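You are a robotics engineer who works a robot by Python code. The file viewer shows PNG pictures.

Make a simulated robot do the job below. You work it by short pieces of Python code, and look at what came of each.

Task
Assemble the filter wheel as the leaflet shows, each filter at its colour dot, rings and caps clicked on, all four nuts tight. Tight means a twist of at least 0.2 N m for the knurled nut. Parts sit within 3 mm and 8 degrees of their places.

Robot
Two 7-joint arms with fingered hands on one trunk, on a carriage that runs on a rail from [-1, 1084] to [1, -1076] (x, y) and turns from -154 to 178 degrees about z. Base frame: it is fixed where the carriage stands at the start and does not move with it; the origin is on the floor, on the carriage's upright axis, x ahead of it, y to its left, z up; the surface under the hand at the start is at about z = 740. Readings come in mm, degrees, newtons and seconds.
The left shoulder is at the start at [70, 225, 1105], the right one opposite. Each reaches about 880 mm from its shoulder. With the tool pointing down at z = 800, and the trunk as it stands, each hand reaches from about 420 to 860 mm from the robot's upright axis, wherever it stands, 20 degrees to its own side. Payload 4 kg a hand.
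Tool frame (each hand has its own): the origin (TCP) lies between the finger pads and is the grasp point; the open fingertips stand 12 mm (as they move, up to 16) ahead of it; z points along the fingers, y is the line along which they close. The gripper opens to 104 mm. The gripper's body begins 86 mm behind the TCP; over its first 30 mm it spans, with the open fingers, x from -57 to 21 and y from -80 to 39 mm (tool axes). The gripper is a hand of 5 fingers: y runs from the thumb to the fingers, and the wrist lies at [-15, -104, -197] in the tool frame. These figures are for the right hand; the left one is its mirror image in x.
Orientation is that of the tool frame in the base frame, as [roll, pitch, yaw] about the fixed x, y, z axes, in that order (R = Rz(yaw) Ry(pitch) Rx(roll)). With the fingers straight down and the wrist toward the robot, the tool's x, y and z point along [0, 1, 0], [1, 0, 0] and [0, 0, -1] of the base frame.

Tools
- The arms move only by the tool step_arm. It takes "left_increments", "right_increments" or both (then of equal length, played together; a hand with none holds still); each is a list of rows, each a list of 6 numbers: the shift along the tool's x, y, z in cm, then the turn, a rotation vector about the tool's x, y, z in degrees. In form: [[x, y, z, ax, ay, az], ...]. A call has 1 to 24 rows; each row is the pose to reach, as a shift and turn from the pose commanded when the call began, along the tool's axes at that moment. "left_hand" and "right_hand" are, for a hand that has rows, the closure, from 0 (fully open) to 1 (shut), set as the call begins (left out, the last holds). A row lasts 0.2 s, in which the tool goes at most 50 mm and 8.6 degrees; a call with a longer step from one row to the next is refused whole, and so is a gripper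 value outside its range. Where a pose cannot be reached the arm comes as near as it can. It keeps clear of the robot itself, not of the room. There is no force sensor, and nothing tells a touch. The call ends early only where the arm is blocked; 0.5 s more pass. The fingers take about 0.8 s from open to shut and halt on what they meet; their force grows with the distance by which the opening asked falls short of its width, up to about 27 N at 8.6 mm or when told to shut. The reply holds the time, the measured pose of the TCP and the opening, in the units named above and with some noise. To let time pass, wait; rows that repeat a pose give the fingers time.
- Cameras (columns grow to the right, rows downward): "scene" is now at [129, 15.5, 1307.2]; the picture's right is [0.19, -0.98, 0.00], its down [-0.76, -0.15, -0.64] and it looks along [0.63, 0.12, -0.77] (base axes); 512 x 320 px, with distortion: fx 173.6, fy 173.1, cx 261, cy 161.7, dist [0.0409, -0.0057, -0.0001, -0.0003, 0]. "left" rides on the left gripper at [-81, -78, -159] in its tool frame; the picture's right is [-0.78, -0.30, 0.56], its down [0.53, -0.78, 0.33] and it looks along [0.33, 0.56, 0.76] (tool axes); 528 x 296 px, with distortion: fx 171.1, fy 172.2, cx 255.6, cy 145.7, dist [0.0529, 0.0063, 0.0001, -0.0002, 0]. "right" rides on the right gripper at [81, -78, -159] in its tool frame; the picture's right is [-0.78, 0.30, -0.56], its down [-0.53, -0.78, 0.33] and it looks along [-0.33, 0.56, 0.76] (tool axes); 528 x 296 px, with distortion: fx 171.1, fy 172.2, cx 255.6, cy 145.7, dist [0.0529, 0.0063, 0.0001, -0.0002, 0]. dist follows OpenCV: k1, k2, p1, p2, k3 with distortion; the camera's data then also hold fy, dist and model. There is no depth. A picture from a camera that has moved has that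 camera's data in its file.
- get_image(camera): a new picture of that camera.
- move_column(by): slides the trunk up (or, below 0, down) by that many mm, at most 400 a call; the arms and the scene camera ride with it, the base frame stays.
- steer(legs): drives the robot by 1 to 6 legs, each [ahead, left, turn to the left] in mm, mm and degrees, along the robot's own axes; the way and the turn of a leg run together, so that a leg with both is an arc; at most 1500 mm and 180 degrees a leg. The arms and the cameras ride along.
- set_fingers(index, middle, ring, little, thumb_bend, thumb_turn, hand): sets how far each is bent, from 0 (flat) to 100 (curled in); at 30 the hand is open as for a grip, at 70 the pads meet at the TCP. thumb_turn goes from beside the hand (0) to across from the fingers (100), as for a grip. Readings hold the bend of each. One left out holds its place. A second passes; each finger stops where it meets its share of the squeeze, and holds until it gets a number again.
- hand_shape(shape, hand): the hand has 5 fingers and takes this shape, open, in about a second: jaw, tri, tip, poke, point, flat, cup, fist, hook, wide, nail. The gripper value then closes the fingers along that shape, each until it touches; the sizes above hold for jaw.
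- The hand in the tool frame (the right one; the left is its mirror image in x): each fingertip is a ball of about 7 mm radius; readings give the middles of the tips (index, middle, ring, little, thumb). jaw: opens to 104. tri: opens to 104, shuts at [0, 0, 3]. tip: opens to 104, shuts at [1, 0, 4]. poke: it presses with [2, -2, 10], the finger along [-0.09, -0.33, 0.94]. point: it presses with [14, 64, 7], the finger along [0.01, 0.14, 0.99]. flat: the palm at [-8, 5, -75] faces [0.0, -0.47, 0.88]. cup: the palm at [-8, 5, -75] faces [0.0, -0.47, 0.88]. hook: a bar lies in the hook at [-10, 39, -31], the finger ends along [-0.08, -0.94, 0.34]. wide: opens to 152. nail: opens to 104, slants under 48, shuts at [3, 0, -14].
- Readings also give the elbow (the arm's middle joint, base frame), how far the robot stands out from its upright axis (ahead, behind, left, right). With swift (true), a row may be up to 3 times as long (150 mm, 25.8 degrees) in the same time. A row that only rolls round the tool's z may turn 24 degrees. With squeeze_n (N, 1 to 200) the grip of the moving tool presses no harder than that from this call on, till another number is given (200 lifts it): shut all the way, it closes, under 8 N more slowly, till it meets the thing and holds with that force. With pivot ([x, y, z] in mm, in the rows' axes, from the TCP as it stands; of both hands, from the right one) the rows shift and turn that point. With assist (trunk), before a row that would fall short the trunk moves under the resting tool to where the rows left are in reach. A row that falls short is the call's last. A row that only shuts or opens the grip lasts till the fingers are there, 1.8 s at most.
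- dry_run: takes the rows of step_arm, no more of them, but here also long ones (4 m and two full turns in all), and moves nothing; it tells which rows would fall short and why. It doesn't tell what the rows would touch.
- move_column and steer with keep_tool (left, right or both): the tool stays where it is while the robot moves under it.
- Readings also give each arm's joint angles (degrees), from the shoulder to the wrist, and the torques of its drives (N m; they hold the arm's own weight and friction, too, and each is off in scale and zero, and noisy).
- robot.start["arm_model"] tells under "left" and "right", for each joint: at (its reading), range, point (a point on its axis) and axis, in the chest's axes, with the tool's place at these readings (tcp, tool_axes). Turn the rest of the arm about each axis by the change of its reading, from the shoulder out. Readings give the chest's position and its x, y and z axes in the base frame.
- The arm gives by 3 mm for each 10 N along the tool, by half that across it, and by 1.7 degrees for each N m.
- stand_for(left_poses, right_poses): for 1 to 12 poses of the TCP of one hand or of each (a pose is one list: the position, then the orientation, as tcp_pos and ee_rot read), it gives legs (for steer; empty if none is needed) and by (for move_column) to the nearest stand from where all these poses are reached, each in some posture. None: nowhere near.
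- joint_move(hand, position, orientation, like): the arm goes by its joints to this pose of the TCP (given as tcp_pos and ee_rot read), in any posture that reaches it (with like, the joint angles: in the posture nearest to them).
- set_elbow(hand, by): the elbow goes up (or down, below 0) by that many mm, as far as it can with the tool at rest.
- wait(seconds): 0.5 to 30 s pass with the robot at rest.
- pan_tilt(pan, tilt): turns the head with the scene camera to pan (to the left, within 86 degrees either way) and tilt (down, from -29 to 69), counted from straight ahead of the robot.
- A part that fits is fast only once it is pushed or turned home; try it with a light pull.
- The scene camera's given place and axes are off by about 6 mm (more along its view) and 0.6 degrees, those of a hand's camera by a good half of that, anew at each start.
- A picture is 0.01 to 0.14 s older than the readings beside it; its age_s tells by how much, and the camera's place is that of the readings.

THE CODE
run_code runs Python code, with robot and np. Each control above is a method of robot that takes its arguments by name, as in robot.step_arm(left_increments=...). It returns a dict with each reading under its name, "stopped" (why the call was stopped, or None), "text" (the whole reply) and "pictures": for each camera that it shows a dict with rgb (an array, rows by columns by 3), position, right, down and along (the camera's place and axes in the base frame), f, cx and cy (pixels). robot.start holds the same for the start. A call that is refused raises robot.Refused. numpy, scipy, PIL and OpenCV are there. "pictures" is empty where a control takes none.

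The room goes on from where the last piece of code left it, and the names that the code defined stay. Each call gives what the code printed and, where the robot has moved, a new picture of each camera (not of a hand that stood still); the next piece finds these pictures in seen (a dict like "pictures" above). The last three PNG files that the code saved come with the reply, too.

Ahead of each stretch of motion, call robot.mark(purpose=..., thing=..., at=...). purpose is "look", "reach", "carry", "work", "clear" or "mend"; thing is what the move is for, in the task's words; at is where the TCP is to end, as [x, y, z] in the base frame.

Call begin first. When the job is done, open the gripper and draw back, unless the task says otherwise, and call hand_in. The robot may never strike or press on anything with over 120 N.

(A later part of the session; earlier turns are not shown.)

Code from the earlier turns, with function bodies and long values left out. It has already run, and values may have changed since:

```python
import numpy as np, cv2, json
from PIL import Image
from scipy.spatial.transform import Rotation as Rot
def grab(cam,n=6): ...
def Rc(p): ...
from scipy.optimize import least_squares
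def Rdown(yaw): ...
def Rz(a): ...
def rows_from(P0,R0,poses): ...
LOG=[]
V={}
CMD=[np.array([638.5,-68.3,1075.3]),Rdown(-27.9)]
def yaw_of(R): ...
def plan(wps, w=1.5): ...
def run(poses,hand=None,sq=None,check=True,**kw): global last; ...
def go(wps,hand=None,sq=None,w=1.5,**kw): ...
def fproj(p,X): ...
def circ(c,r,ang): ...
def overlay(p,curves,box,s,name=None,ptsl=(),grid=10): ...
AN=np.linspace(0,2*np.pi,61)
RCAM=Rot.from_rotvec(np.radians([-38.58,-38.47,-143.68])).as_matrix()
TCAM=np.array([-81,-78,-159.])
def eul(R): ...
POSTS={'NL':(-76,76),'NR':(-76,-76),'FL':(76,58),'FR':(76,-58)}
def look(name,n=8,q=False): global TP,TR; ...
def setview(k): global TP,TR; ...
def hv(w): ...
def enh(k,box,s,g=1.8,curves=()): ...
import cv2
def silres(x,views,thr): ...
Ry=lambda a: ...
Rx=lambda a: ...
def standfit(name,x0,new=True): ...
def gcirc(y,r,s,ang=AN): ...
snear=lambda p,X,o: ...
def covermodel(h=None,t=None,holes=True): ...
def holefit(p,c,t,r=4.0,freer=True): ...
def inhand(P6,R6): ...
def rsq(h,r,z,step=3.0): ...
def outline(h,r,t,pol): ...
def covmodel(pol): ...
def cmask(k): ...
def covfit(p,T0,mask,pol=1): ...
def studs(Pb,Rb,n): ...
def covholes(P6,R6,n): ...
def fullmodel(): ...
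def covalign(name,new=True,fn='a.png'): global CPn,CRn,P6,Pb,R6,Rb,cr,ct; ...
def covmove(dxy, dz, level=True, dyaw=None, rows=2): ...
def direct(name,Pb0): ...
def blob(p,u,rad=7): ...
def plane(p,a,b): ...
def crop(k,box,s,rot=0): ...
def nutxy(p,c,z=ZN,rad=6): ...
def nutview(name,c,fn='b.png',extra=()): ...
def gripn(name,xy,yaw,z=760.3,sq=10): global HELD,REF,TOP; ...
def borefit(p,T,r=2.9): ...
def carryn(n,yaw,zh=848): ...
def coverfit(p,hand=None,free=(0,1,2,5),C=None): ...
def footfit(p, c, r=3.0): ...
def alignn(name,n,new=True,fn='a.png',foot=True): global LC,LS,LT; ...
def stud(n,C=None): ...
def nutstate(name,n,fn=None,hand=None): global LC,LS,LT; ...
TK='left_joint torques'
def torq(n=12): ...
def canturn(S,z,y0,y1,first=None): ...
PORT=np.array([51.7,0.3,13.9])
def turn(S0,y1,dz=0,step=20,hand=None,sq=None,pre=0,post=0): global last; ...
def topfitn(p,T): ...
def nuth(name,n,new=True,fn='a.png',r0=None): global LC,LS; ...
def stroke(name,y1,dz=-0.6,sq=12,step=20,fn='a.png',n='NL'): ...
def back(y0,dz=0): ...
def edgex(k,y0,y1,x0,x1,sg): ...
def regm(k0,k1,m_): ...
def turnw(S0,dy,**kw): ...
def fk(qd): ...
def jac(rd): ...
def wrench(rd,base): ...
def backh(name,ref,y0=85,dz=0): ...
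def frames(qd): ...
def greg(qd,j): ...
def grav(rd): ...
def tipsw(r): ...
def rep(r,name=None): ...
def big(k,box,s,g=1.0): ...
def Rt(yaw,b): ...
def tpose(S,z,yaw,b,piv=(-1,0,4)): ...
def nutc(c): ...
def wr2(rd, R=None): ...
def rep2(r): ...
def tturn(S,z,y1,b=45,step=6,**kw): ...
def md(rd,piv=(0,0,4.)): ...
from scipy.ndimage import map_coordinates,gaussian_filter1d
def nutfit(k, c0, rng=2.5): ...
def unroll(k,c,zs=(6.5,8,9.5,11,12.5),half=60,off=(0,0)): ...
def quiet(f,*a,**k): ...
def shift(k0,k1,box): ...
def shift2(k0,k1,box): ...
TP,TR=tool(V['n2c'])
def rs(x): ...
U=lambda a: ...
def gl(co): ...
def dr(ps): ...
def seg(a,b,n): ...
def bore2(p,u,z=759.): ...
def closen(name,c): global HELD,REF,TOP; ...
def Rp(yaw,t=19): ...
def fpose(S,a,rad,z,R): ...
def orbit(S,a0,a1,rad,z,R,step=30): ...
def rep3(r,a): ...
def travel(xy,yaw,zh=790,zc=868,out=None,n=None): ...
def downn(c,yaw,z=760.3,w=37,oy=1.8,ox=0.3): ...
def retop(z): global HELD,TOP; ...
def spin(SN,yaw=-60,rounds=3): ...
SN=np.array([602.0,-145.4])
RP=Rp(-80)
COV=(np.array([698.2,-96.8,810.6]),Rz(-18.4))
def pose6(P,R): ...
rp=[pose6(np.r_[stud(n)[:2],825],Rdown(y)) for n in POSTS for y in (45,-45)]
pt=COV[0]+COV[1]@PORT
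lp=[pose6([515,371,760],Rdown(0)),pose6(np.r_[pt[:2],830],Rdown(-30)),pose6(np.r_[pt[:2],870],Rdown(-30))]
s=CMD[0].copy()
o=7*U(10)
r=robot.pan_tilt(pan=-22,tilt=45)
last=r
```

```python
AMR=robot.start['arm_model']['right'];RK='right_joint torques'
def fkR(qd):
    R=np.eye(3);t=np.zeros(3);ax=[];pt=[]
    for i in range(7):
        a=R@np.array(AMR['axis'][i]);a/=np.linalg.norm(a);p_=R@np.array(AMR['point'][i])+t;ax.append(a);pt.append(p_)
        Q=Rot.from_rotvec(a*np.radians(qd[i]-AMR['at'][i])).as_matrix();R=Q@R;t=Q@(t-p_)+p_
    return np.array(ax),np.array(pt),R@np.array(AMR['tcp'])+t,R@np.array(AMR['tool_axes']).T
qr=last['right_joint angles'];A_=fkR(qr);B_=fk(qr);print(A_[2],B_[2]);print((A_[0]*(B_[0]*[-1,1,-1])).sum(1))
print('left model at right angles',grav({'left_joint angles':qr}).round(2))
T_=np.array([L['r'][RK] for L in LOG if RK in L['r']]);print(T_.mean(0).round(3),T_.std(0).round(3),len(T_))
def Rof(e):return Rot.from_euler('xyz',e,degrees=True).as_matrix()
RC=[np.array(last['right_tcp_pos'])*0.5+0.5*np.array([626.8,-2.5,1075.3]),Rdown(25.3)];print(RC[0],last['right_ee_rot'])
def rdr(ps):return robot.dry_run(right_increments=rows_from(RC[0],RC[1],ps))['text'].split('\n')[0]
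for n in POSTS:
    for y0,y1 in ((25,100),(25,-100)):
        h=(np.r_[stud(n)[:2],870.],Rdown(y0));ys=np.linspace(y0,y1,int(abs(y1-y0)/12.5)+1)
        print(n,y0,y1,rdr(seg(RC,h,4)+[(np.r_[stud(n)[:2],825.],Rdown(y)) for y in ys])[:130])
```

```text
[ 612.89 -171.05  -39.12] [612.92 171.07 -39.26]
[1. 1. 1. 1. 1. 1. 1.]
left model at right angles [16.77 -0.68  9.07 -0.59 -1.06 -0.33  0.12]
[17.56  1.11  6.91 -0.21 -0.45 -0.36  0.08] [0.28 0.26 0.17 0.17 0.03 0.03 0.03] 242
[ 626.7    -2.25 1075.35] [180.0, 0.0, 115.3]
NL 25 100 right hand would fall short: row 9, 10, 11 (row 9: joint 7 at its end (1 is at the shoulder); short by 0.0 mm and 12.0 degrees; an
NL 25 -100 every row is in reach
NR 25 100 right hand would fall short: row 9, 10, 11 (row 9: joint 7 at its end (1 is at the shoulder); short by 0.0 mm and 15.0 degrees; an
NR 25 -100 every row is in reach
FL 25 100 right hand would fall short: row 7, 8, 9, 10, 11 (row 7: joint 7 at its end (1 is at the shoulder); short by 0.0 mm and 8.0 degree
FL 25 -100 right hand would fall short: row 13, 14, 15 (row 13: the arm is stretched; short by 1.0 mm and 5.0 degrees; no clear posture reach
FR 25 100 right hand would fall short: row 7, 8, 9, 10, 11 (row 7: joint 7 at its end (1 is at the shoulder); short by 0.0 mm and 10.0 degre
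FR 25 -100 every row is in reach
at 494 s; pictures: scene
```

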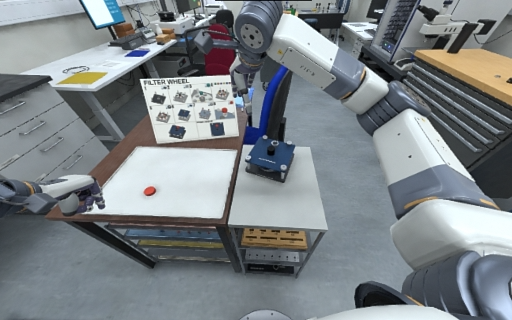

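```python
# weight of the hand about the wrist, from the left arm's free readings
rowsA=[];rowsb=[]
for L_ in LOG:
    rd=L_['r']
    if 'left_joint angles' not in rd:continue
    ax,pt_,tcp,Rq=fk(rd['left_joint angles'])
    for j in range(3):
        rowsA.append(np.r_[[ax[4+j]@np.cross(Rq[:,k],[0,0,1.]) for k in range(3)],np.eye(3)[j]]);rowsb.append(rd[TK][4+j])
A_=np.array(rowsA);b_=np.array(rowsb);sol=least_squares(lambda x:A_@x-b_,np.zeros(6),loss='cauchy',f_scale=0.06);print(sol.x.round(3),np.median(abs(sol.fun)))
MR=sol.x[:3]*[-1,1,1]
def wgrav(qd):
    ax,pt_,tcp,Rq=fkR(qd);return ax[4:]@np.cross(Rq@MR,[0,0,1.])
BR=np.mean([np.array(L_['r'][RK][4:])-wgrav(L_['r']['right_joint angles']) for L_ in LOG if RK in L_['r']],0);print(BR.round(3))
RLOG=[]
def rw(rd,piv=(0,0,4.)):
    ax,pt_,tcp,Rq=fkR(rd['right_joint angles']);dt=np.array(rd[RK][4:])-wgrav(rd['right_joint angles'])-BR
    Mw=Rq.T@np.linalg.solve(ax[4:],dt);d=Rq.T@(tcp-pt_[5])/1000+np.array(piv)/1000
    Fx=Mw[1]/d[2];Fy=-Mw[0]/d[2];Mz=Mw@d/d[2]
    return np.array([Fx,Fy,Mz])
def rrep(r):
    w=rw(r);ft=np.array(r['right_fingertips'])[[0,1,4]]
    print('  t',r['time_s'],'yaw %.0f'%yaw_of(RC[1]),'bend',[r['right_bend'][i] for i in (0,1,4,5)],'tips',ft.tolist(),'Fx %.1f Fy %.1f  Mz %.2f'%tuple(w),'lag',(RC[1].T@(np.array(r['right_tcp_pos'])-RC[0])).round(1),'tq',r[RK][:4]);return w
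def rrun(poses,hand=None,sq=None,check=True,**kw):
    global last
    rows=rows_from(RC[0],RC[1],poses);assert len(rows)<=24
    if check and len(rows)>1:
        d=robot.dry_run(right_increments=rows)['text']
        if not d.startswith('every row'):raise Exception(d)
    a=dict(right_increments=rows,**kw)
    if hand is not None:a['right_hand']=float(hand)
    if sq is not None:a['squeeze_n']=sq
    r=robot.step_arm(**a);RC[0],RC[1]=np.array(poses[-1][0],float),poses[-1][1].copy();last=r
    RLOG.append(dict(r={k:v for k,v in r.items() if k!='pictures'},cmd=(RC[0].copy(),RC[1].copy())))
    if r['stopped'] or 'short' in r['text']:print(r['text']);raise Exception('stopped')
    return r
def rplan(wps,w=1.5):
    keep=[CMD[0],CMD[1]];CMD[0],CMD[1]=RC[0],RC[1]
    try:return plan(wps,w)
    finally:CMD[0],CMD[1]=keep
RCAMR=np.array([[-0.78,-0.53,-0.33],[0.30,-0.78,0.56],[-0.56,0.33,0.76]]);TCAMR=np.array([81.,-78,-159])
def rlook(name,n=8):
    p=grab('right',n);p.pop('stack');p['read']={k:v for k,v in last.items() if k!='pictures'};p['cmd']=(RC[0].copy(),RC[1].copy());V[name]=p;return p
def renh(k,box,s,g=1.4,curves=(),p=None):
    q=dict(V[k] if p is None else p);q['rgb']=np.clip(V[k]['rgb'].astype(float)*g,0,255).astype(np.uint8);return overlay(q,curves,box,s,None,(),5)
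c=stud('NL');robot.mark(purpose='reach',thing='knurled nut (near left)',at=[float(c[0]),float(c[1]),825.])
r=robot.hand_shape(shape='tri',hand='right');last=r;rrep(r)
r=rrun(rplan([(np.r_[c[:2],880.],Rdown(30),42),(np.r_[c[:2],848.],Rdown(30),18)]),hand=hv(37),sq=200);rrep(r)
p=rlook('r1',10)
Image.fromarray(renh('r1',(200,120,300,220),8,1.4,[circ(c+[0,0,14],11.4,AN)]+[circ(np.array(r['right_tcp_pos'])+RC[1]@t_,7,AN) for t_ in np.array(r['right_fingertips'])[[0,1,4]]])).save('a.png')
```

```text
[-0.01  0.79  0.95 -0.11  0.13  0.11] 0.0524416255190851
[0.15 0.15 0.07]
  t 494.6 yaw 25 bend [31.0, 30.0, 30.0, 97.0] tips [[8.0, 57.4, 3.6], [-8.7, 58.5, 3.6], [-0.4, -59.0, 1.8]] Fx -0.1 Fy -0.2  Mz -0.04 lag [ 0.3 -0.1 -0.1] tq [17.82, 0.88, 6.77, -0.17]
  t 496.6 yaw 30 bend [56.0, 55.0, 56.0, 100.0] tips [[8.5, 26.8, 4.6], [-7.9, 25.9, 4.2], [0.5, -26.1, 2.8]] Fx 0.1 Fy 0.3  Mz -0.02 lag [-1.1  0.9  0.1] tq [16.97, 3.62, 7.57, 2.06]
at 497 s; pictures: scene, right, a.png
```

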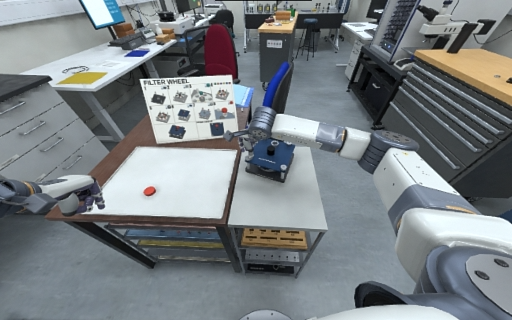

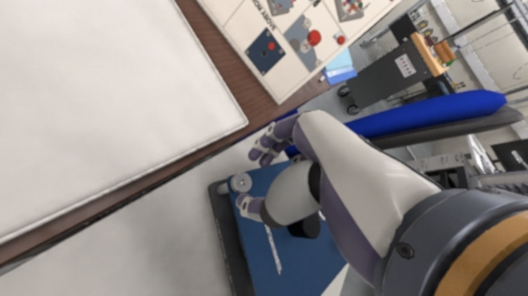

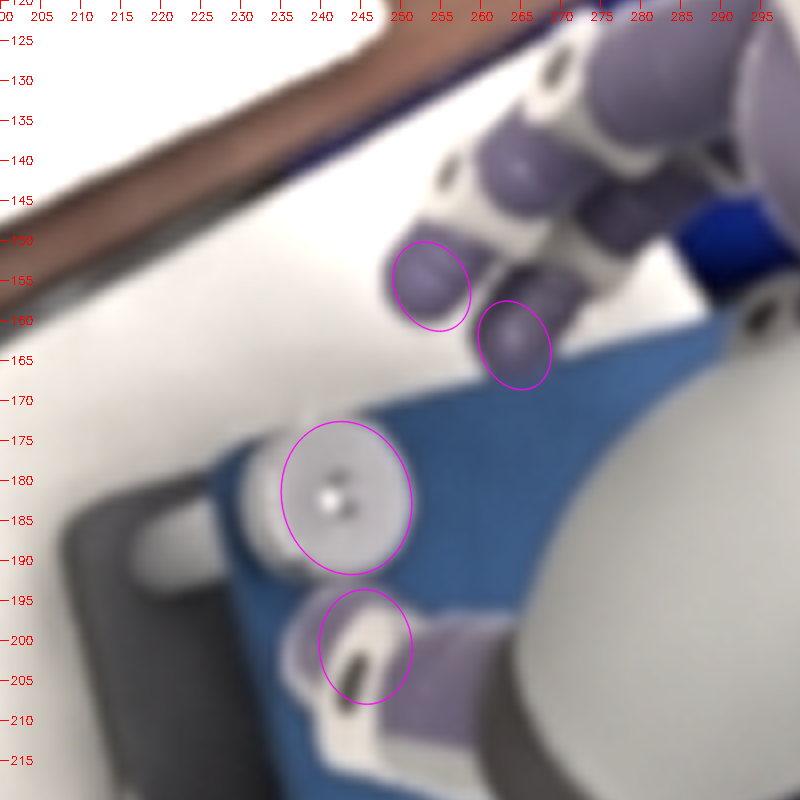

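```python
RPV=np.array([-2.3,-0.4,0])
def rpose(S,z,yaw,pv=None):
    R=Rdown(yaw);return np.r_[S[:2],z]-R@(RPV if pv is None else pv),R
def rturn(S,z,y1,step=8,pv=None,**kw):
    y0=yaw_of(RC[1]);n=max(1,int(np.ceil(abs(y1-y0)/step-1e-6)));return rrun([rpose(S,z,y,pv) for y in np.linspace(y0,y1,n+1)[1:]],**kw)
BX=(228,146,282,210)
SR=stud('NL')[:2]+RC[1][:2,:2]@[0.8,-0.4]
r=rrun([rpose(SR,z,30) for z in (842,835,829,825.2)]);rrep(r);p=rlook('r2')
robot.mark(purpose='work',thing='knurled nut (near left)',at=[float(SR[0]),float(SR[1]),825.])
r=rrun([rpose(SR,825.2,30)],hand=1.0,sq=200);rrep(r);p=rlook('r3')
ks=['r2','r3']
for y in (15,):
    r=rturn(SR,825.2,y);w=rrep(r);p=rlook('r4_%d'%y);ks.append('r4_%d'%y)
Image.fromarray(np.hstack([renh(k,BX,8) for k in ks])).save('a.png')
```

```text
t 497.8 yaw 30 bend [56.0, 55.0, 56.0, 100.0] tips [[8.5, 26.8, 4.6], [-7.9, 25.9, 4.2], [0.5, -26.1, 2.8]] Fx 0.2 Fy 0.1  Mz -0.04 lag [-0.2  0.1  0.2] tq [17.14, 3.87, 7.04, 1.66]
  t 499.2 yaw 30 bend [65.0, 62.0, 61.0, 100.0] tips [[8.6, 13.3, 3.6], [-7.7, 16.6, 4.4], [0.6, -20.3, 3.0]] Fx -0.1 Fy -1.7  Mz 0.01 lag [-0.3  0.4 -0.2] tq [16.75, 3.24, 7.15, 1.74]
  t 500.1 yaw 15 bend [68.0, 64.0, 62.0, 100.0] tips [[9.5, 10.7, 3.9], [-8.0, 15.0, 4.3], [-4.2, -17.0, 1.5]] Fx -0.3 Fy 3.1  Mz 0.06 lag [ 0.2 -0.6  0.4] tq [19.63, 3.29, 8.51, 1.04]
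at 500 s; pictures: scene, right, a.png
```

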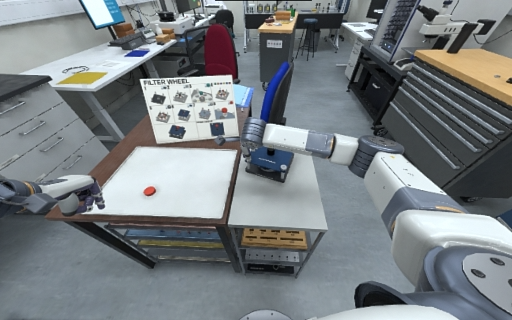

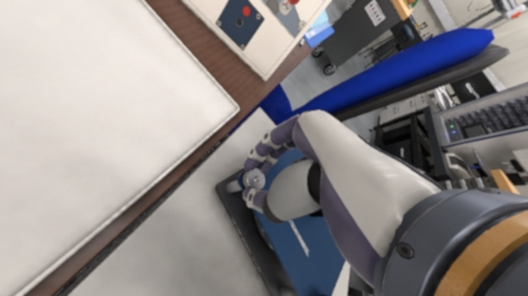

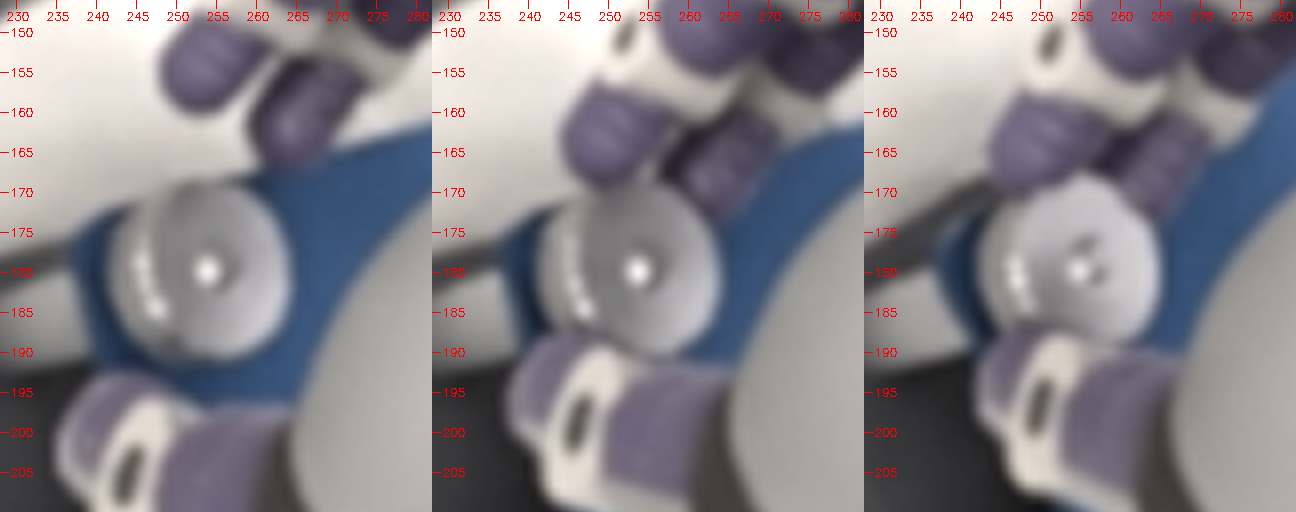

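```python
for y in (3,):
    r=rturn(SR,825.2,y,step=6);w=rrep(r);p=rlook('r4_%d'%y);ks.append('r4_%d'%y)
Image.fromarray(np.hstack([renh(k,BX,8) for k in ks[-3:]])).save('a.png')
```

```text
t 501.1 yaw 3 bend [71.0, 70.0, 69.0, 98.0] tips [[8.3, 6.9, 2.0], [-12.2, 9.1, 2.3], [10.9, 3.1, -2.9]] Fx -7.0 Fy -8.0  Mz 0.07 lag [2.9 3.9 1.3] tq [15.57, 3.87, 5.34, 2.83]
at 501 s; pictures: scene, right, a.png
```

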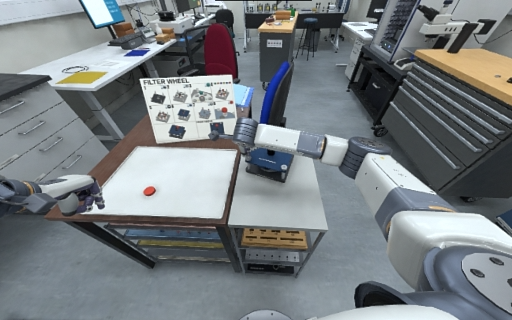

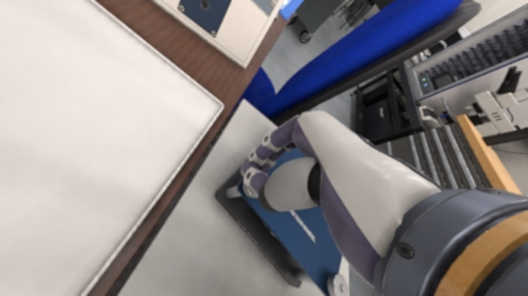

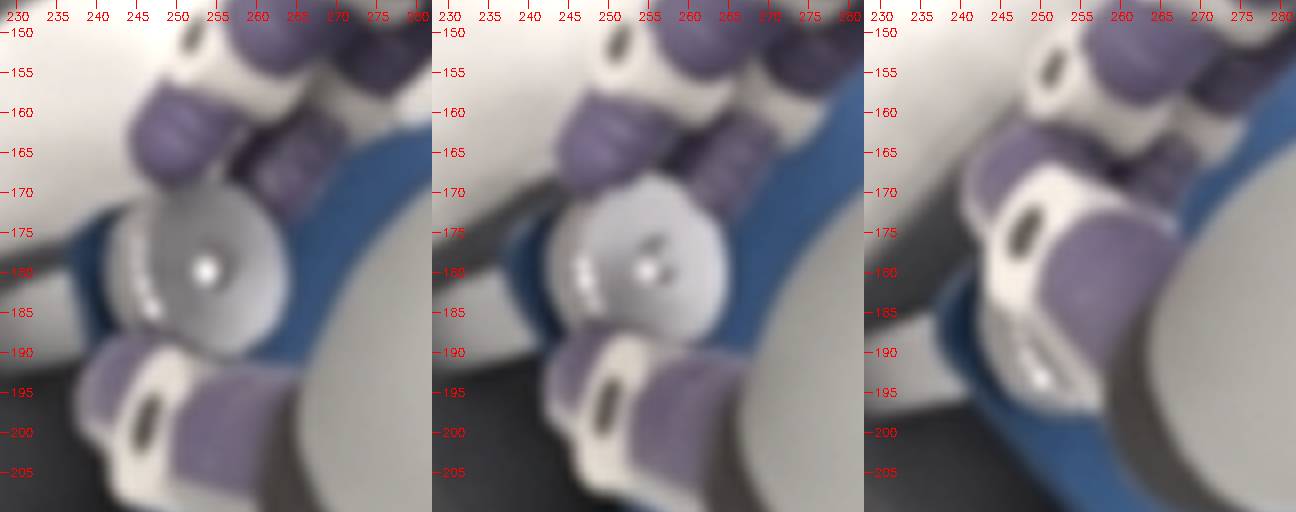

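```python
robot.mark(purpose='mend',thing='knurled nut (near left)',at=[float(SR[0]),float(SR[1]),830.])
r=rrun([rpose(SR,829,3),rpose(SR,830,3)],hand=hv(36),sq=200);rrep(r);p=rlook('r5')
c=stud('NL')
Image.fromarray(renh('r5',(200,120,380,296),5,1.4,[circ(stud(n)+[0,0,14],11.4,AN) for n in ('NL','NR')])).save('a.png')
Image.fromarray(np.hstack([enh(k,(236,146,280,215),10,1.7) for k in ('n2b','n2c')]+[enh('n2h',(236,146,280,215),10,1.7)])).save('b.png')
```

```text
t 502.2 yaw 3 bend [56.0, 56.0, 55.0, 100.0] tips [[9.3, 25.2, 4.0], [-8.0, 26.0, 2.9], [-1.0, -30.2, 3.0]] Fx -0.1 Fy -0.3  Mz -0.06 lag [-0.3  0.6 -0.6] tq [17.77, 2.76, 6.88, 1.75]
at 502 s; pictures: scene, right, a.png, b.png
```

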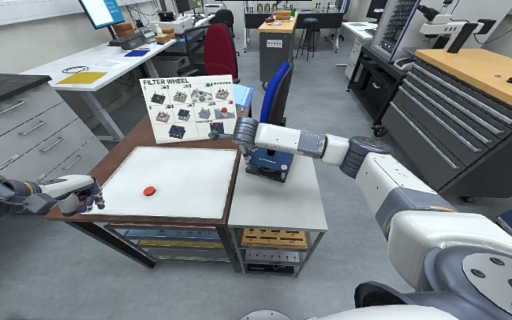

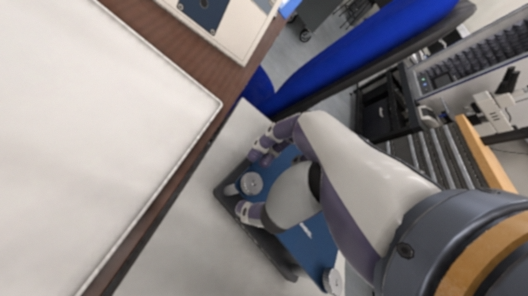

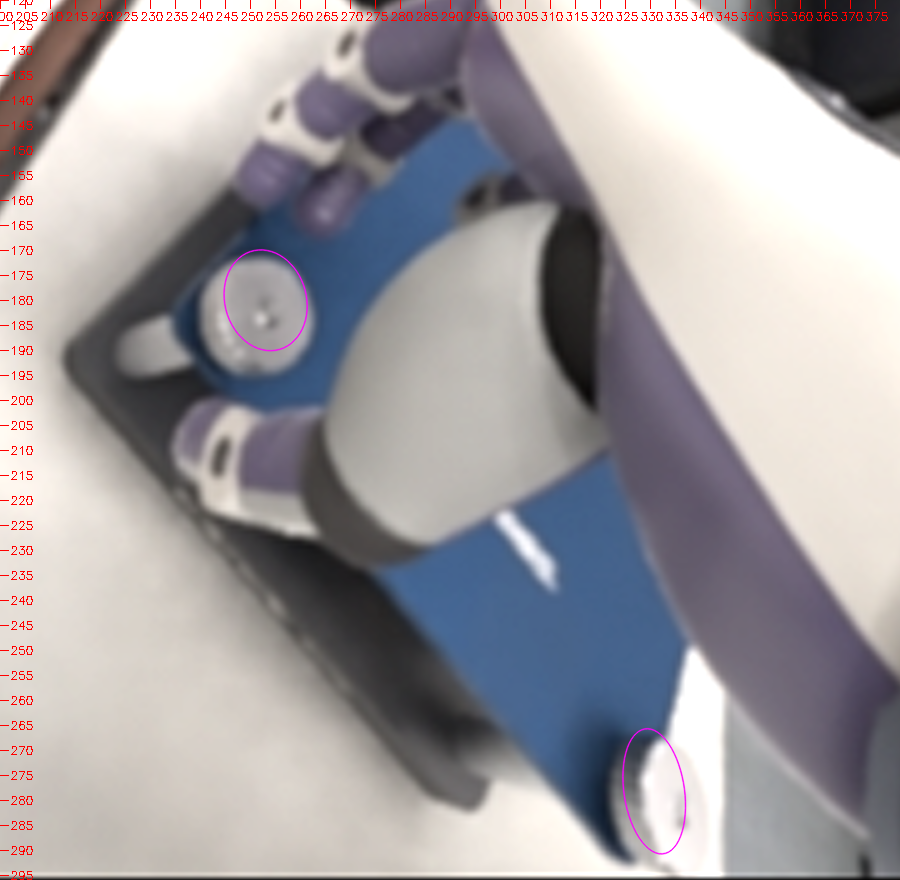

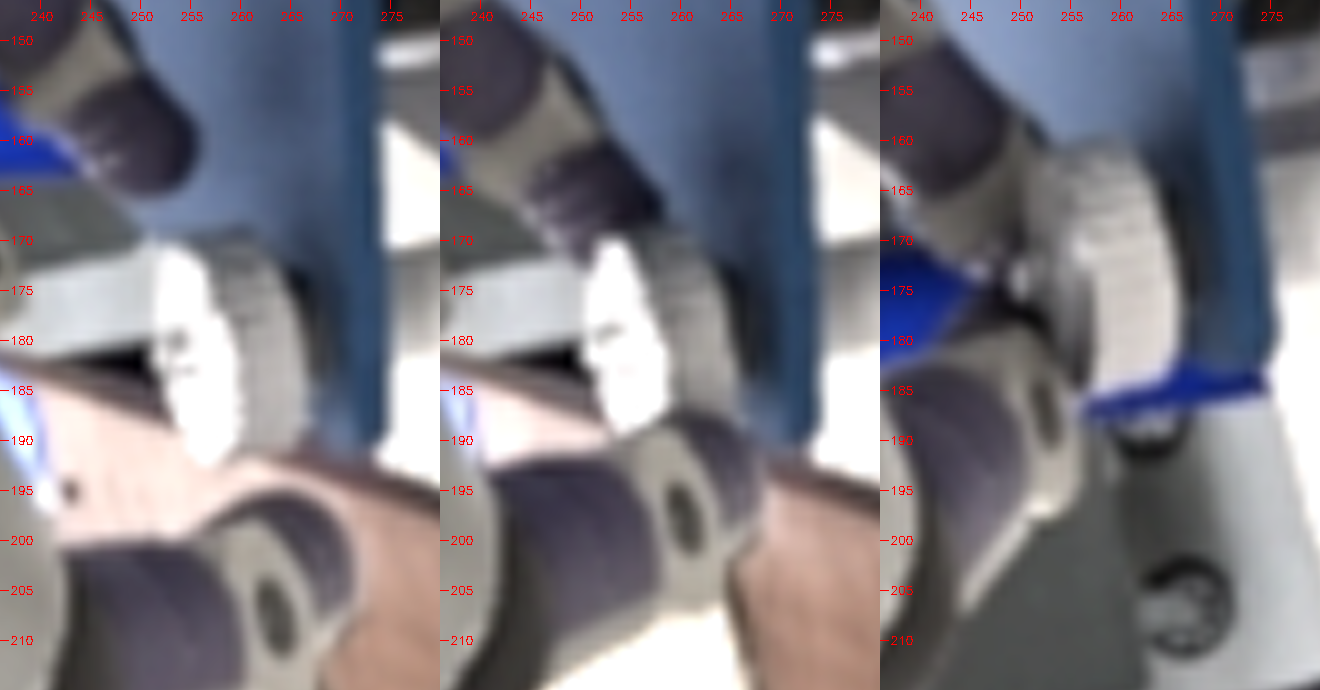

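```python
ML=sol.x[:3];BL=sol.x[3:]
for k,S_ in (('m2h',(751.3,-176.2)),('m2i',(751.3,-176.2)),('m3h',(788.3,-67.5)),('m3i',(788.3,-67.5)),('m4j',(602,-145.4)),('m4k',(602,-145.4))):
    rd=V[k]['read'];ax,pt_,tcp,Rq=fk(rd['left_joint angles']);Rw=V[k]['cmd'][1]
    dt=np.array(rd[TK][4:])-ax[4:]@np.cross(Rq@ML,[0,0,1.])-BL;Mw=Rw@Rq.T@np.linalg.solve(ax[4:],dt)
    ft=np.array(rd['left_fingertips'][0]);d=Rw@(Rq.T@(tcp-pt_[5])+ft+[0,0,1.5])/1000
    Fx=Mw[1]/d[2];Fy=-Mw[0]/d[2];F=np.array([Fx,Fy,0])
    w=Rw@wrench(rd,grav(rd))[0][:3]
    p=setview(k);pos=(np.array(rd['left_tcp_pos'])+TP)/2+Rw@(ft+[0,-0.5,1.4]);v=pos[:2]-S_;a=np.degrees(np.arctan2(v[1],v[0]))
    # the nut as the camera sees it, in the tool frame
    print(k,'dist %.1f at %.0f'%(np.linalg.norm(v),a),'wrist: in %.1f along %.1f'%(-F@U(a),F@U(a-90)),'all joints: in %.1f along %.1f down %.1f'%(-w@U(a),w@U(a-90),-w[2]),'Mz check %.2f'%(Mw[2]-np.cross(d,F)[2]))
for k in ('r3','r4_15','r4_3','r5'):print(k,V[k]['read']['right_bend'],V[k]['read']['right_fingertips'],V[k]['read']['right_tcp_pos'])
```

```text
m2h dist 17.8 at 45 wrist: in 2.8 along 1.6 all joints: in 3.4 along 2.4 down 0.1 Mz check 0.15
m2i dist 16.5 at 48 wrist: in 4.1 along 2.1 all joints: in 4.0 along 2.4 down -0.3 Mz check 0.16
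m3h dist 19.1 at 51 wrist: in 5.3 along 2.6 all joints: in 4.7 along 1.9 down -0.1 Mz check -0.09
m3i dist 18.9 at 44 wrist: in 5.4 along 2.5 all joints: in 5.1 along 1.7 down -1.2 Mz check 0.06
m4j dist 17.9 at -1 wrist: in 1.7 along -0.2 all joints: in 1.5 along 1.8 down 1.3 Mz check 0.13
m4k dist 18.1 at 6 wrist: in 3.1 along 1.5 all joints: in 3.9 along 3.4 down 1.3 Mz check 0.06
r3 [65.0, 62.0, 95.0, 96.0, 61.0, 100.0] [[8.6, 13.3, 3.6], [-7.7, 16.6, 4.4], [-25.2, -6.8, -56.3], [-36.7, -7.5, -61.4], [0.6, -20.3, 3.0]] [649.2, 1.2, 825.4]
r4_15 [68.0, 64.0, 100.0, 100.0, 62.0, 100.0] [[9.5, 10.7, 3.9], [-8.0, 15.0, 4.3], [-25.3, -7.6, -63.0], [-35.1, -6.9, -67.7], [-4.2, -17.0, 1.5]] [648.6, 1.4, 824.8]
r4_3 [71.0, 70.0, 100.0, 100.0, 69.0, 98.0] [[8.3, 6.9, 2.0], [-12.2, 9.1, 2.3], [-24.4, -4.6, -65.9], [-37.0, -5.2, -71.2], [10.9, 3.1, -2.9]] [653.5, 4.4, 823.9]
r5 [56.0, 56.0, 95.0, 96.0, 55.0, 100.0] [[9.3, 25.2, 4.0], [-8.0, 26.0, 2.9], [-24.7, -6.8, -55.2], [-35.4, -7.9, -62.2], [-1.0, -30.2, 3.0]] [650.4, 1.1, 830.6]
at 502 s; pictures: none, as the robot has not moved
```

```python
def rtool(p):
    R=Rc(p);U_,_,Vt=np.linalg.svd(R);R=U_@Vt@RCAMR.T
    return np.array(p['position'])-R@TCAMR,R
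def rnut(k,c,z=824.9,show=None):
    # nut top centre by its rim on the side turned from the camera (silhouette) ; returned in the tool frame
    p=V[k];P_,R_=rtool(p);c=np.r_[c[:2],z];g=np.array(p['rgb'],float)
    o=np.array(p['position'])-c;a0=np.degrees(np.arctan2(o[1],o[0]))
    for it in range(3):
        E=[];A=[]
        for a in a0+180+np.arange(-60,61,6):
            rr_=np.arange(8.0,15.6,0.2);X=c+rr_[:,None]*U(a);u=fproj(p,X)
            pr=np.stack([map_coordinates(g[:,:,j],[u[:,1],u[:,0]],order=3) for j in range(3)],1)
            d=np.linalg.norm(np.gradient(gaussian_filter1d(pr,1.5,axis=0),axis=0),axis=1);j=np.argmax(d)
            if 0<j<len(d)-1:E.append(rr_[j]-11.8);A.append(U(a)[:2])
        s=least_squares(lambda x:np.array(A)@x-E,[0,0],loss='cauchy',f_scale=0.3);c=c+np.r_[s.x,0]
    return c,R_.T@(c-P_),np.median(abs(s.fun))
for k in ('r1','r2','r5'):print(k,*rnut(k,stud('NL')+(0 if k!='r5' else np.array([-2,0,0]))))
c5,t5,_=rnut('r5',stud('NL')+[-2,0,0])
Image.fromarray(renh('r5',BX,12,1.3,[circ(c5,11.8,AN)])).save('a.png')
```

```text
r1 [650.08  -0.83 824.9 ] [-0.3  -1.17 22.48] 0.18038537322036263
r2 [649.98  -0.68 824.9 ] [-3.24 -0.87 -0.51] 0.19082943311231967
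r5 [648.19  -3.39 824.9 ] [-5.71 -2.44  5.42] 0.1627745560474892
at 502 s; pictures: a.png
```

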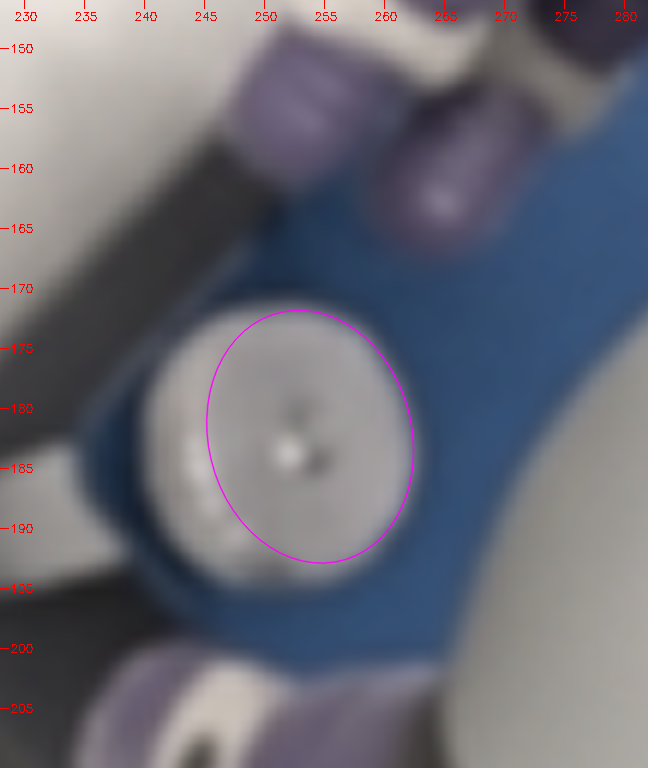

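```python
SR=(RC[0]+RC[1]@[-4.5,-2.4,0])[:2];RPV=np.array([-1.2,-0.8,0]);print(SR)
robot.mark(purpose='reach',thing='knurled nut (near left)',at=[float(SR[0]),float(SR[1]),822.])
r=rrun([rpose(SR,z,y) for z,y in ((829.5,10),(828,17),(826,24),(823.5,30),(820.5,30))],hand=hv(31),sq=200);rrep(r)
p=rlook('r6');print(r['right_tcp_pos'],rnut('r6',SR))
Image.fromarray(np.hstack([renh(k,BX,10) for k in ('r2','r6')])).save('a.png')
print('nut',shift2('r2','r6',(238,168,266,192)),'corner',shift2('r2','r6',(215,170,240,200)),'table',shift2('r2','r6',(150,110,250,170)))
```

```text
[647.6  -3.3]
  t 503.6 yaw 30 bend [58.0, 58.0, 59.0, 100.0] tips [[8.9, 21.5, 4.1], [-9.4, 22.9, 4.5], [0.6, -24.0, 3.8]] Fx 0.3 Fy -2.0  Mz 0.06 lag [ 0.   0.7 -2.9] tq [14.64, 3.68, 6.26, 2.24]
[648.3, -1.5, 823.4] (array([648.42,  -2.06, 824.9 ]), array([-2.05, -1.14, -2.38]), np.float64(0.19246800271988793))
nut [-0.22 -0.6 ] corner [-0.58 -0.73] table [-0.96 -2.18]
at 504 s; pictures: scene, right, a.png
```

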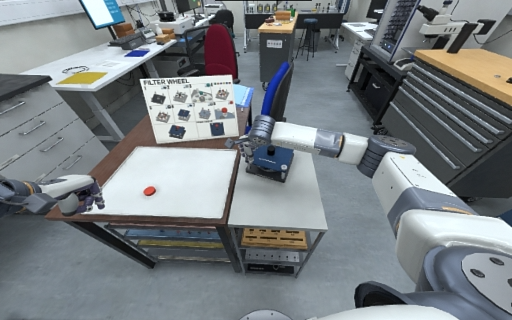

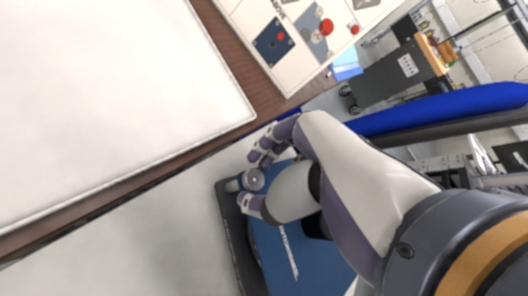

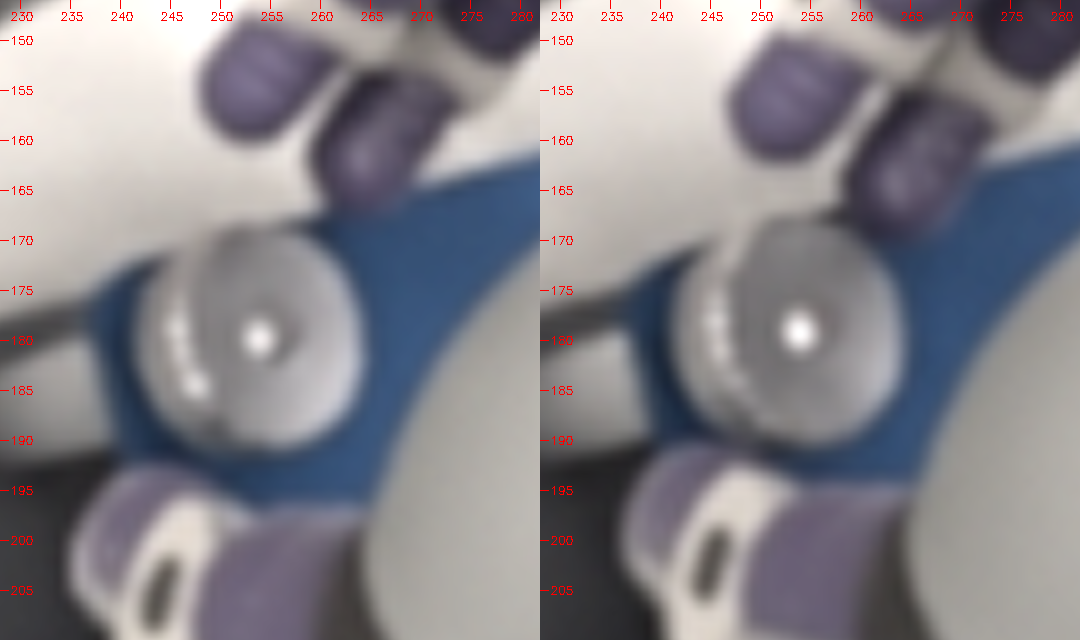

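```python
TILT=2.5
def rpose(S,z,yaw,pv=None,t=None):
    R=Rp(yaw,TILT if t is None else t);v=R@(np.r_[(RPV if pv is None else pv)[:2],4.]);return np.r_[S[:2]-v[:2],z],R
def circum(r):
    ft=np.array(r['right_fingertips'])[[0,1,4],:2];A=2*(ft[1:]-ft[0]);b=(ft[1:]**2).sum(1)-(ft[0]**2).sum();c=np.linalg.solve(A,b);return c.round(1),round(float(np.linalg.norm(ft[0]-c)),1)
FR_=[]
def obs1(r,tag):
    print(tag,end='');w=rrep(r);c,rad=circum(r);print('       centre',c,'r',rad)
    q=robot.get_image(camera='right')['pictures']['right'];FR_.append(q['rgb']);ft=np.array(r['right_fingertips'])
    bad=ft[4,2]<0.3 or abs(ft[4,0]-c[0])>7.5 or np.hypot(w[0],w[1])>11 or ft[4,1]>-12
    return w,bad
def strip(fn='a.png',g=1.4):
    x0,y0,x1,y1=BX;Image.fromarray(np.hstack([cv2.resize(np.clip(f[y0:y1,x0:x1]*g,0,255).astype(np.uint8),None,fx=5.5,fy=5.5,interpolation=cv2.INTER_CUBIC) for f in FR_])).save(fn)
ZG=823.3
robot.mark(purpose='work',thing='knurled nut (near left)',at=[float(SR[0]),float(SR[1]),ZG])
r=rrun([rpose(SR,ZG,30)]*2,hand=1.0,sq=200,check=False);w,bad=obs1(r,'shut')
if not bad and circum(r)[1]>16.7:
    r=rrun([rpose(SR,ZG,30)],check=False);w,bad=obs1(r,'hold')
if not bad:
    r=robot.set_fingers(thumb_turn=92,hand='right');last=r;w,bad=obs1(r,'thumb')
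for y in (20,10):
    if bad or w[2]>0.3:break
    r=rturn(SR,ZG,y,step=5,check=False);w,bad=obs1(r,'turn')
r=rrun([(RC[0]+[0,0,1.0],RC[1].copy())],hand=hv(33),sq=200,check=False);rrep(r)
strip()
```

```text
shut  t 504.5 yaw 30 bend [65.0, 64.0, 60.0, 100.0] tips [[9.0, 15.1, 3.0], [-9.6, 14.2, 4.5], [0.2, -21.7, 3.3]] Fx 0.5 Fy -1.5  Mz -0.09 lag [ 0.   0.2 -0.1] tq [16.9, 3.69, 7.34, 1.67]
       centre [ 0.5 -2.3] r 19.4
hold  t 505.3 yaw 30 bend [67.0, 66.0, 61.0, 100.0] tips [[9.9, 12.4, 3.1], [-9.2, 12.8, 3.1], [-0.3, -18.3, 2.6]] Fx 0.0 Fy -0.2  Mz -0.04 lag [-0.  -0.3  0.3] tq [17.41, 3.84, 7.82, 1.59]
       centre [ 0.1 -1.4] r 16.9
thumb  t 506.3 yaw 30 bend [70.0, 69.0, 75.0, 94.0] tips [[8.0, 9.2, 2.3], [-8.7, 9.9, 3.2], [16.1, 3.1, -5.3]] Fx -1.5 Fy -8.4  Mz 0.02 lag [ 0.4  4.5 -0.3] tq [15.4, 4.67, 6.08, 2.96]
       centre [ -1.2 -11.5] r 22.7
  t 507.8 yaw 30 bend [58.0, 57.0, 56.0, 100.0] tips [[8.9, 24.1, 1.8], [-9.0, 24.2, 3.8], [-1.2, -25.3, 3.2]] Fx 0.1 Fy -0.3  Mz 0.03 lag [ 1.2  1.  -0.1] tq [17.0, 3.32, 7.55, 1.6]
at 508 s; pictures: scene, right, a.png
```

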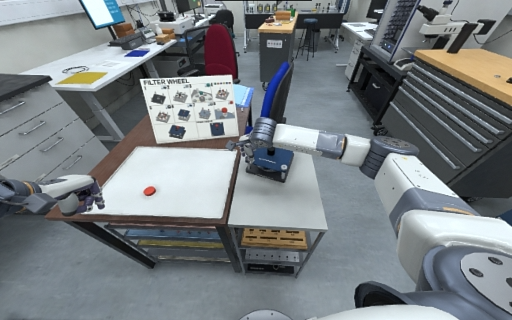

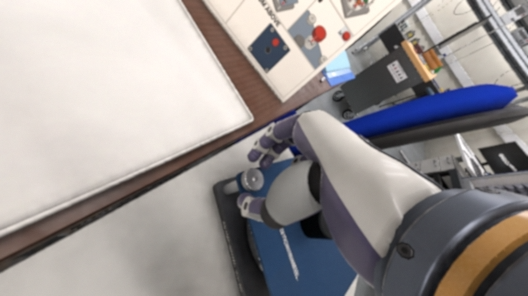

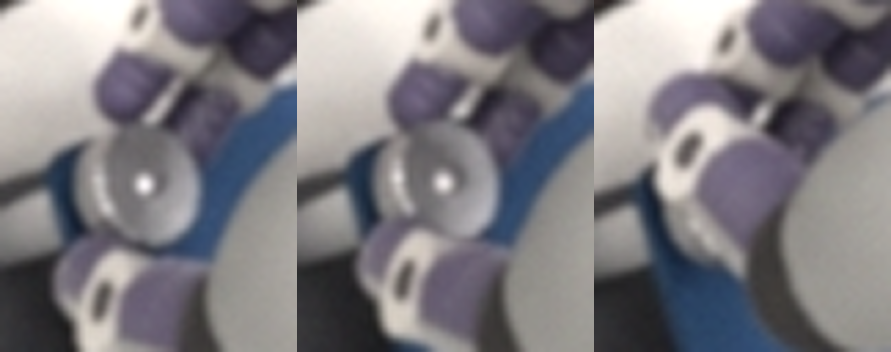

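```python
for i in (20,21,22,23,111,112,113,114):
    rd=LOG[i]['r'];print(i,rd['time_s'],rd['left_bend'],np.array(rd['left_fingertips'])[[0,1,4]].tolist(),wrench(rd,grav(rd))[0][:3],(LOG[i]['cmd'][1].T@(np.array(rd['left_tcp_pos'])-LOG[i]['cmd'][0])).round(1))
p=rlook('r7');print(rnut('r7',SR),last['right_tcp_pos'],RC[0])
# joint stiffness from loaded and free readings at the same commanded pose
for a,b in (('n1za','n1zc'),('n1v','n1w'),('n1y','n1x')):
    A_,B_=V[a]['read'],V[b]['read'];print(np.round(np.array(A_['left_joint angles'])-B_['left_joint angles'],1),np.round(np.array(A_[TK])-B_[TK],2))
Image.fromarray(renh('r7',(200,120,380,296),5,1.4,[circ(stud(n)+[0,0,14],11.4,AN) for n in ('NL','NR')])).save('a.png')
```

```text
20 41.0 [57.0, 57.0, 96.0, 97.0, 58.0, 100.0] [[-9.2, 23.8, 4.2], [8.7, 23.8, 3.4], [-0.3, -24.8, 3.3]] [-0.55  0.49  0.9 ] [-1.7  0.1 -0.8]
21 42.8 [71.0, 72.0, 97.0, 98.0, 70.0, 100.0] [[-7.6, 2.5, 4.6], [9.5, 3.2, 2.2], [1.1, -1.4, 2.6]] [-0.55  0.1  -0.11] [-1.6  0.2 -0.7]
22 44.3 [71.0, 72.0, 100.0, 100.0, 72.0, 100.0] [[-8.1, 1.3, 2.5], [10.4, 2.0, 2.2], [0.6, -0.1, 1.4]] [-1.98 -0.64 13.44] [-1.   1.8 -9.9]
23 45.2 [71.0, 72.0, 100.0, 100.0, 72.0, 100.0] [[-8.4, 1.3, 3.6], [10.4, 2.0, 2.2], [0.3, 0.6, 0.8]] [-0.21 -1.52 -1.42] [-0.1  0.2 -0.1]
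111 187.6 [56.0, 56.0, 98.0, 98.0, 55.0, 100.0] [[-8.8, 25.1, 4.3], [9.2, 24.6, 3.3], [-0.6, -26.5, 3.1]] [-0.63  0.56  0.19] [-0.7 -0.   0.8]
112 189.4 [71.0, 71.0, 95.0, 96.0, 70.0, 100.0] [[-8.3, 2.8, 4.9], [9.4, 2.9, 3.2], [-0.1, -8.0, 3.9]] [1.09 1.69 7.79] [-1.3 -0.5 -5.6]
113 190.3 [71.0, 72.0, 100.0, 100.0, 73.0, 100.0] [[-8.2, -0.4, 3.0], [9.5, -0.7, 2.7], [-0.6, -2.1, 0.9]] [ 1.71 -0.06 10.68] [-3.1 -0.  -9. ]
114 191.3 [71.0, 72.0, 100.0, 100.0, 74.0, 100.0] [[-7.3, 1.6, 3.1], [9.5, -0.7, 2.7], [-0.6, -2.1, 0.9]] [ 0.98 -1.1  -1.49] [0.5 0.3 0.1]
(array([649.16,  -2.37, 824.9 ]), array([-1.95, -0.35, -0.54]), np.float64(0.06801830649152023)) [647.8, -0.4, 824.4] [647.55  -1.94 824.3 ]
[ 0.   0.3 -0.1 -0.3 -0.4 -0.1 -0.1] [-0.01 -5.32  2.09  3.09  2.37  0.25 -0.16]
[-0.7  0.2 -0.4  0.1  0.4  0.2 -0.6] [ 4.29 -3.5   4.16 -1.08  0.39  2.89 -0.56]
[ 0.   0.2  0.  -0.3 -0.1 -0.1 -0.2] [-0.13 -4.08  1.17  2.58  1.79  0.03  0.05]
at 508 s; pictures: a.png
```

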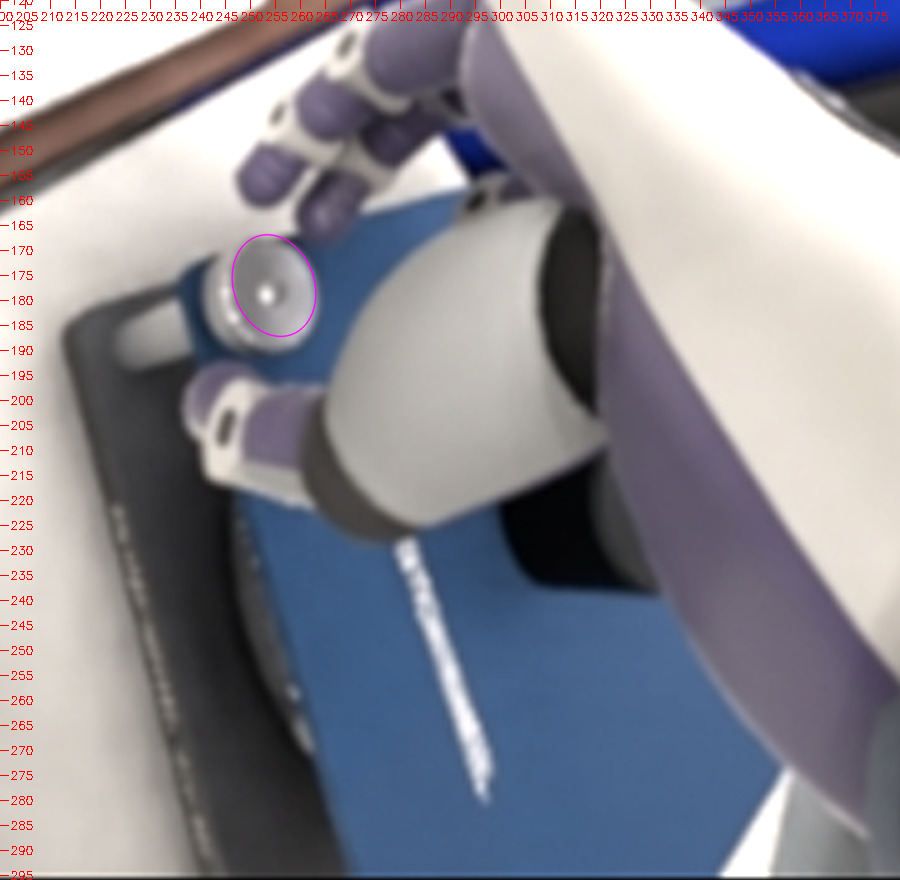

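```python
SR=(RC[0]+RC[1]@[-0.8,-0.4,4])[:2];RPV=np.array([-2.0,-0.8,0]);print(SR)
def obs1(r,tag):
    print(tag,end='');w=rrep(r);c,rad=circum(r);print('       centre',c,'r',rad)
    q=robot.get_image(camera='right')['pictures']['right'];FR_.append(q['rgb']);ft=np.array(r['right_fingertips'])
    bad=ft[4,2]<0.0 or abs(ft[4,0]-c[0])>10 or np.hypot(w[0],w[1])>11 or ft[4,1]>-10
    return w,bad
FR_=[]
robot.mark(purpose='work',thing='knurled nut (near left)',at=[float(SR[0]),float(SR[1]),ZG])
r=rrun([rpose(SR,ZG,30)]*3,hand=1.0,sq=16,check=False);w,bad=obs1(r,'shut')
if not bad and circum(r)[1]>17.3:
    r=rrun([rpose(SR,ZG,30)],check=False);w,bad=obs1(r,'hold')
for y in (10,-2,-12,-21):
    if bad or w[2]>0.3:break
    r=rturn(SR,ZG,y,step=7,check=False);w,bad=obs1(r,'turn')
r=rrun([(RC[0]+[0,0,1.0],RC[1].copy())],hand=hv(33),sq=200,check=False);rrep(r)
strip()
```

```text
[647.75  -2.75]
shut  t 508.9 yaw 30 bend [64.0, 63.0, 59.0, 100.0] tips [[8.8, 15.0, 3.9], [-9.0, 14.8, 4.1], [-0.4, -21.8, 2.7]] Fx -0.1 Fy -0.7  Mz 0.08 lag [-0.7  0.5  0. ] tq [16.44, 2.89, 7.23, 2.27]
       centre [ 0.1 -2.4] r 19.4
hold  t 509.7 yaw 30 bend [67.0, 65.0, 61.0, 100.0] tips [[8.9, 12.2, 3.0], [-9.0, 14.0, 3.2], [0.0, -19.2, 1.9]] Fx -0.5 Fy 0.1  Mz -0.00 lag [-0.3 -0.8  0.7] tq [17.36, 3.81, 7.97, 1.63]
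       centre [-1.5 -1.8] r 17.5
turn  t 510.9 yaw 10 bend [69.0, 64.0, 61.0, 100.0] tips [[8.2, 10.2, 3.5], [-7.9, 15.2, 4.1], [1.0, -18.6, 1.5]] Fx -4.2 Fy 2.0  Mz 0.09 lag [2.4 1.  1. ] tq [18.79, 5.82, 7.56, 0.49]
       centre [-4.4 -2. ] r 17.5
turn  t 511.8 yaw -2 bend [70.0, 63.0, 62.0, 100.0] tips [[7.7, 9.3, 3.5], [-7.9, 15.2, 4.1], [-1.9, -18.3, 1.5]] Fx -6.1 Fy 3.2  Mz 0.16 lag [ 3.1 -0.3 -0.2] tq [17.4, 7.17, 7.2, -0.01]
       centre [-5.3 -1.6] r 17.0
turn  t 512.7 yaw -12 bend [70.0, 63.0, 62.0, 100.0] tips [[8.0, 7.0, 3.0], [-10.0, 15.0, 4.0], [3.9, -14.6, 2.2]] Fx -9.0 Fy 0.1  Mz 0.12 lag [ 4.3 -0.5 -0. ] tq [17.18, 6.05, 5.78, 0.0]
       centre [-6.5 -1.4] r 16.8
  t 513.5 yaw -12 bend [63.0, 58.0, 56.0, 99.0] tips [[8.9, 15.9, 2.4], [-9.7, 22.1, 4.7], [3.5, -22.6, 2.2]] Fx -0.1 Fy -0.7  Mz -0.04 lag [ 0.2  1.6 -0. ] tq [18.12, 2.67, 6.93, 1.69]
at 513 s; pictures: scene, right, a.png
```

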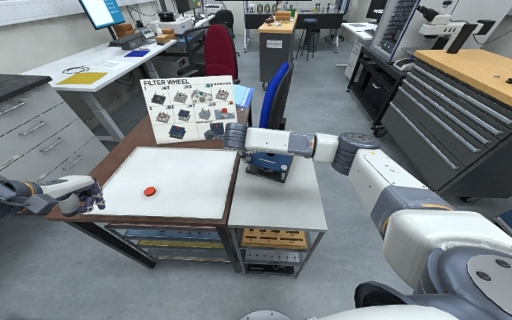

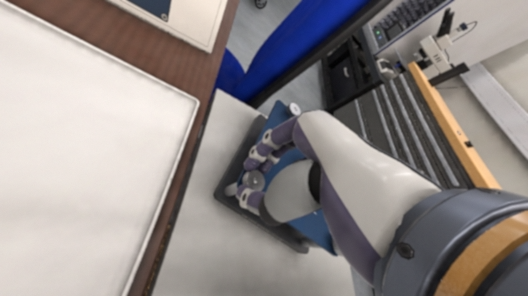

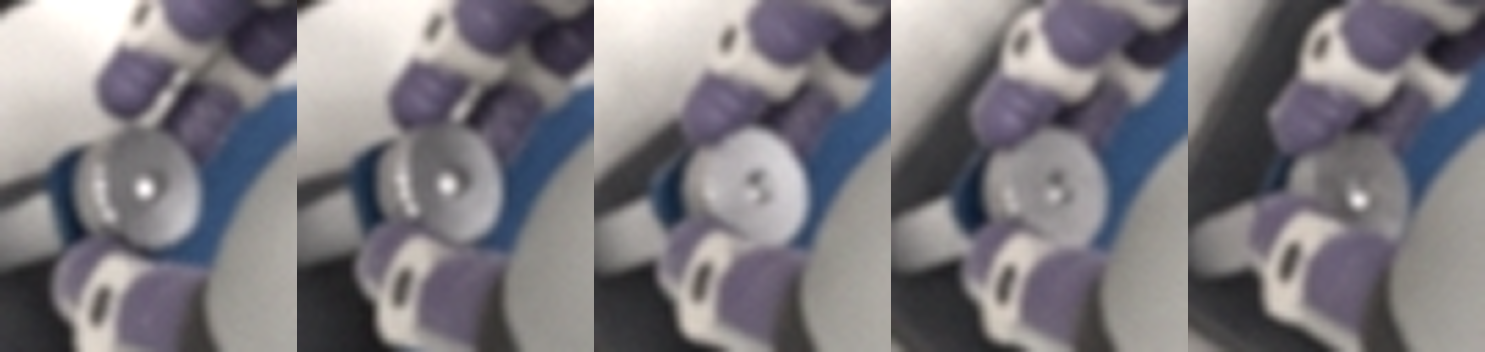

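```python
p=rlook('r8');c8,t8,e8=rnut('r8',SR);print(c8,t8,e8,np.array(last['right_fingertips'])[[0,1,4]])
Image.fromarray(renh('r8',BX,12,1.3,[circ(c8,11.8,AN)])).save('a.png')
```

```text
[649.45  -4.62 824.9 ] [-5.09 -0.8   0.93] 0.03630789386410238 [[  8.9  15.9   2.4]
 [ -9.7  22.1   4.7]
 [  3.5 -22.6   2.2]]
at 513 s; pictures: a.png
```

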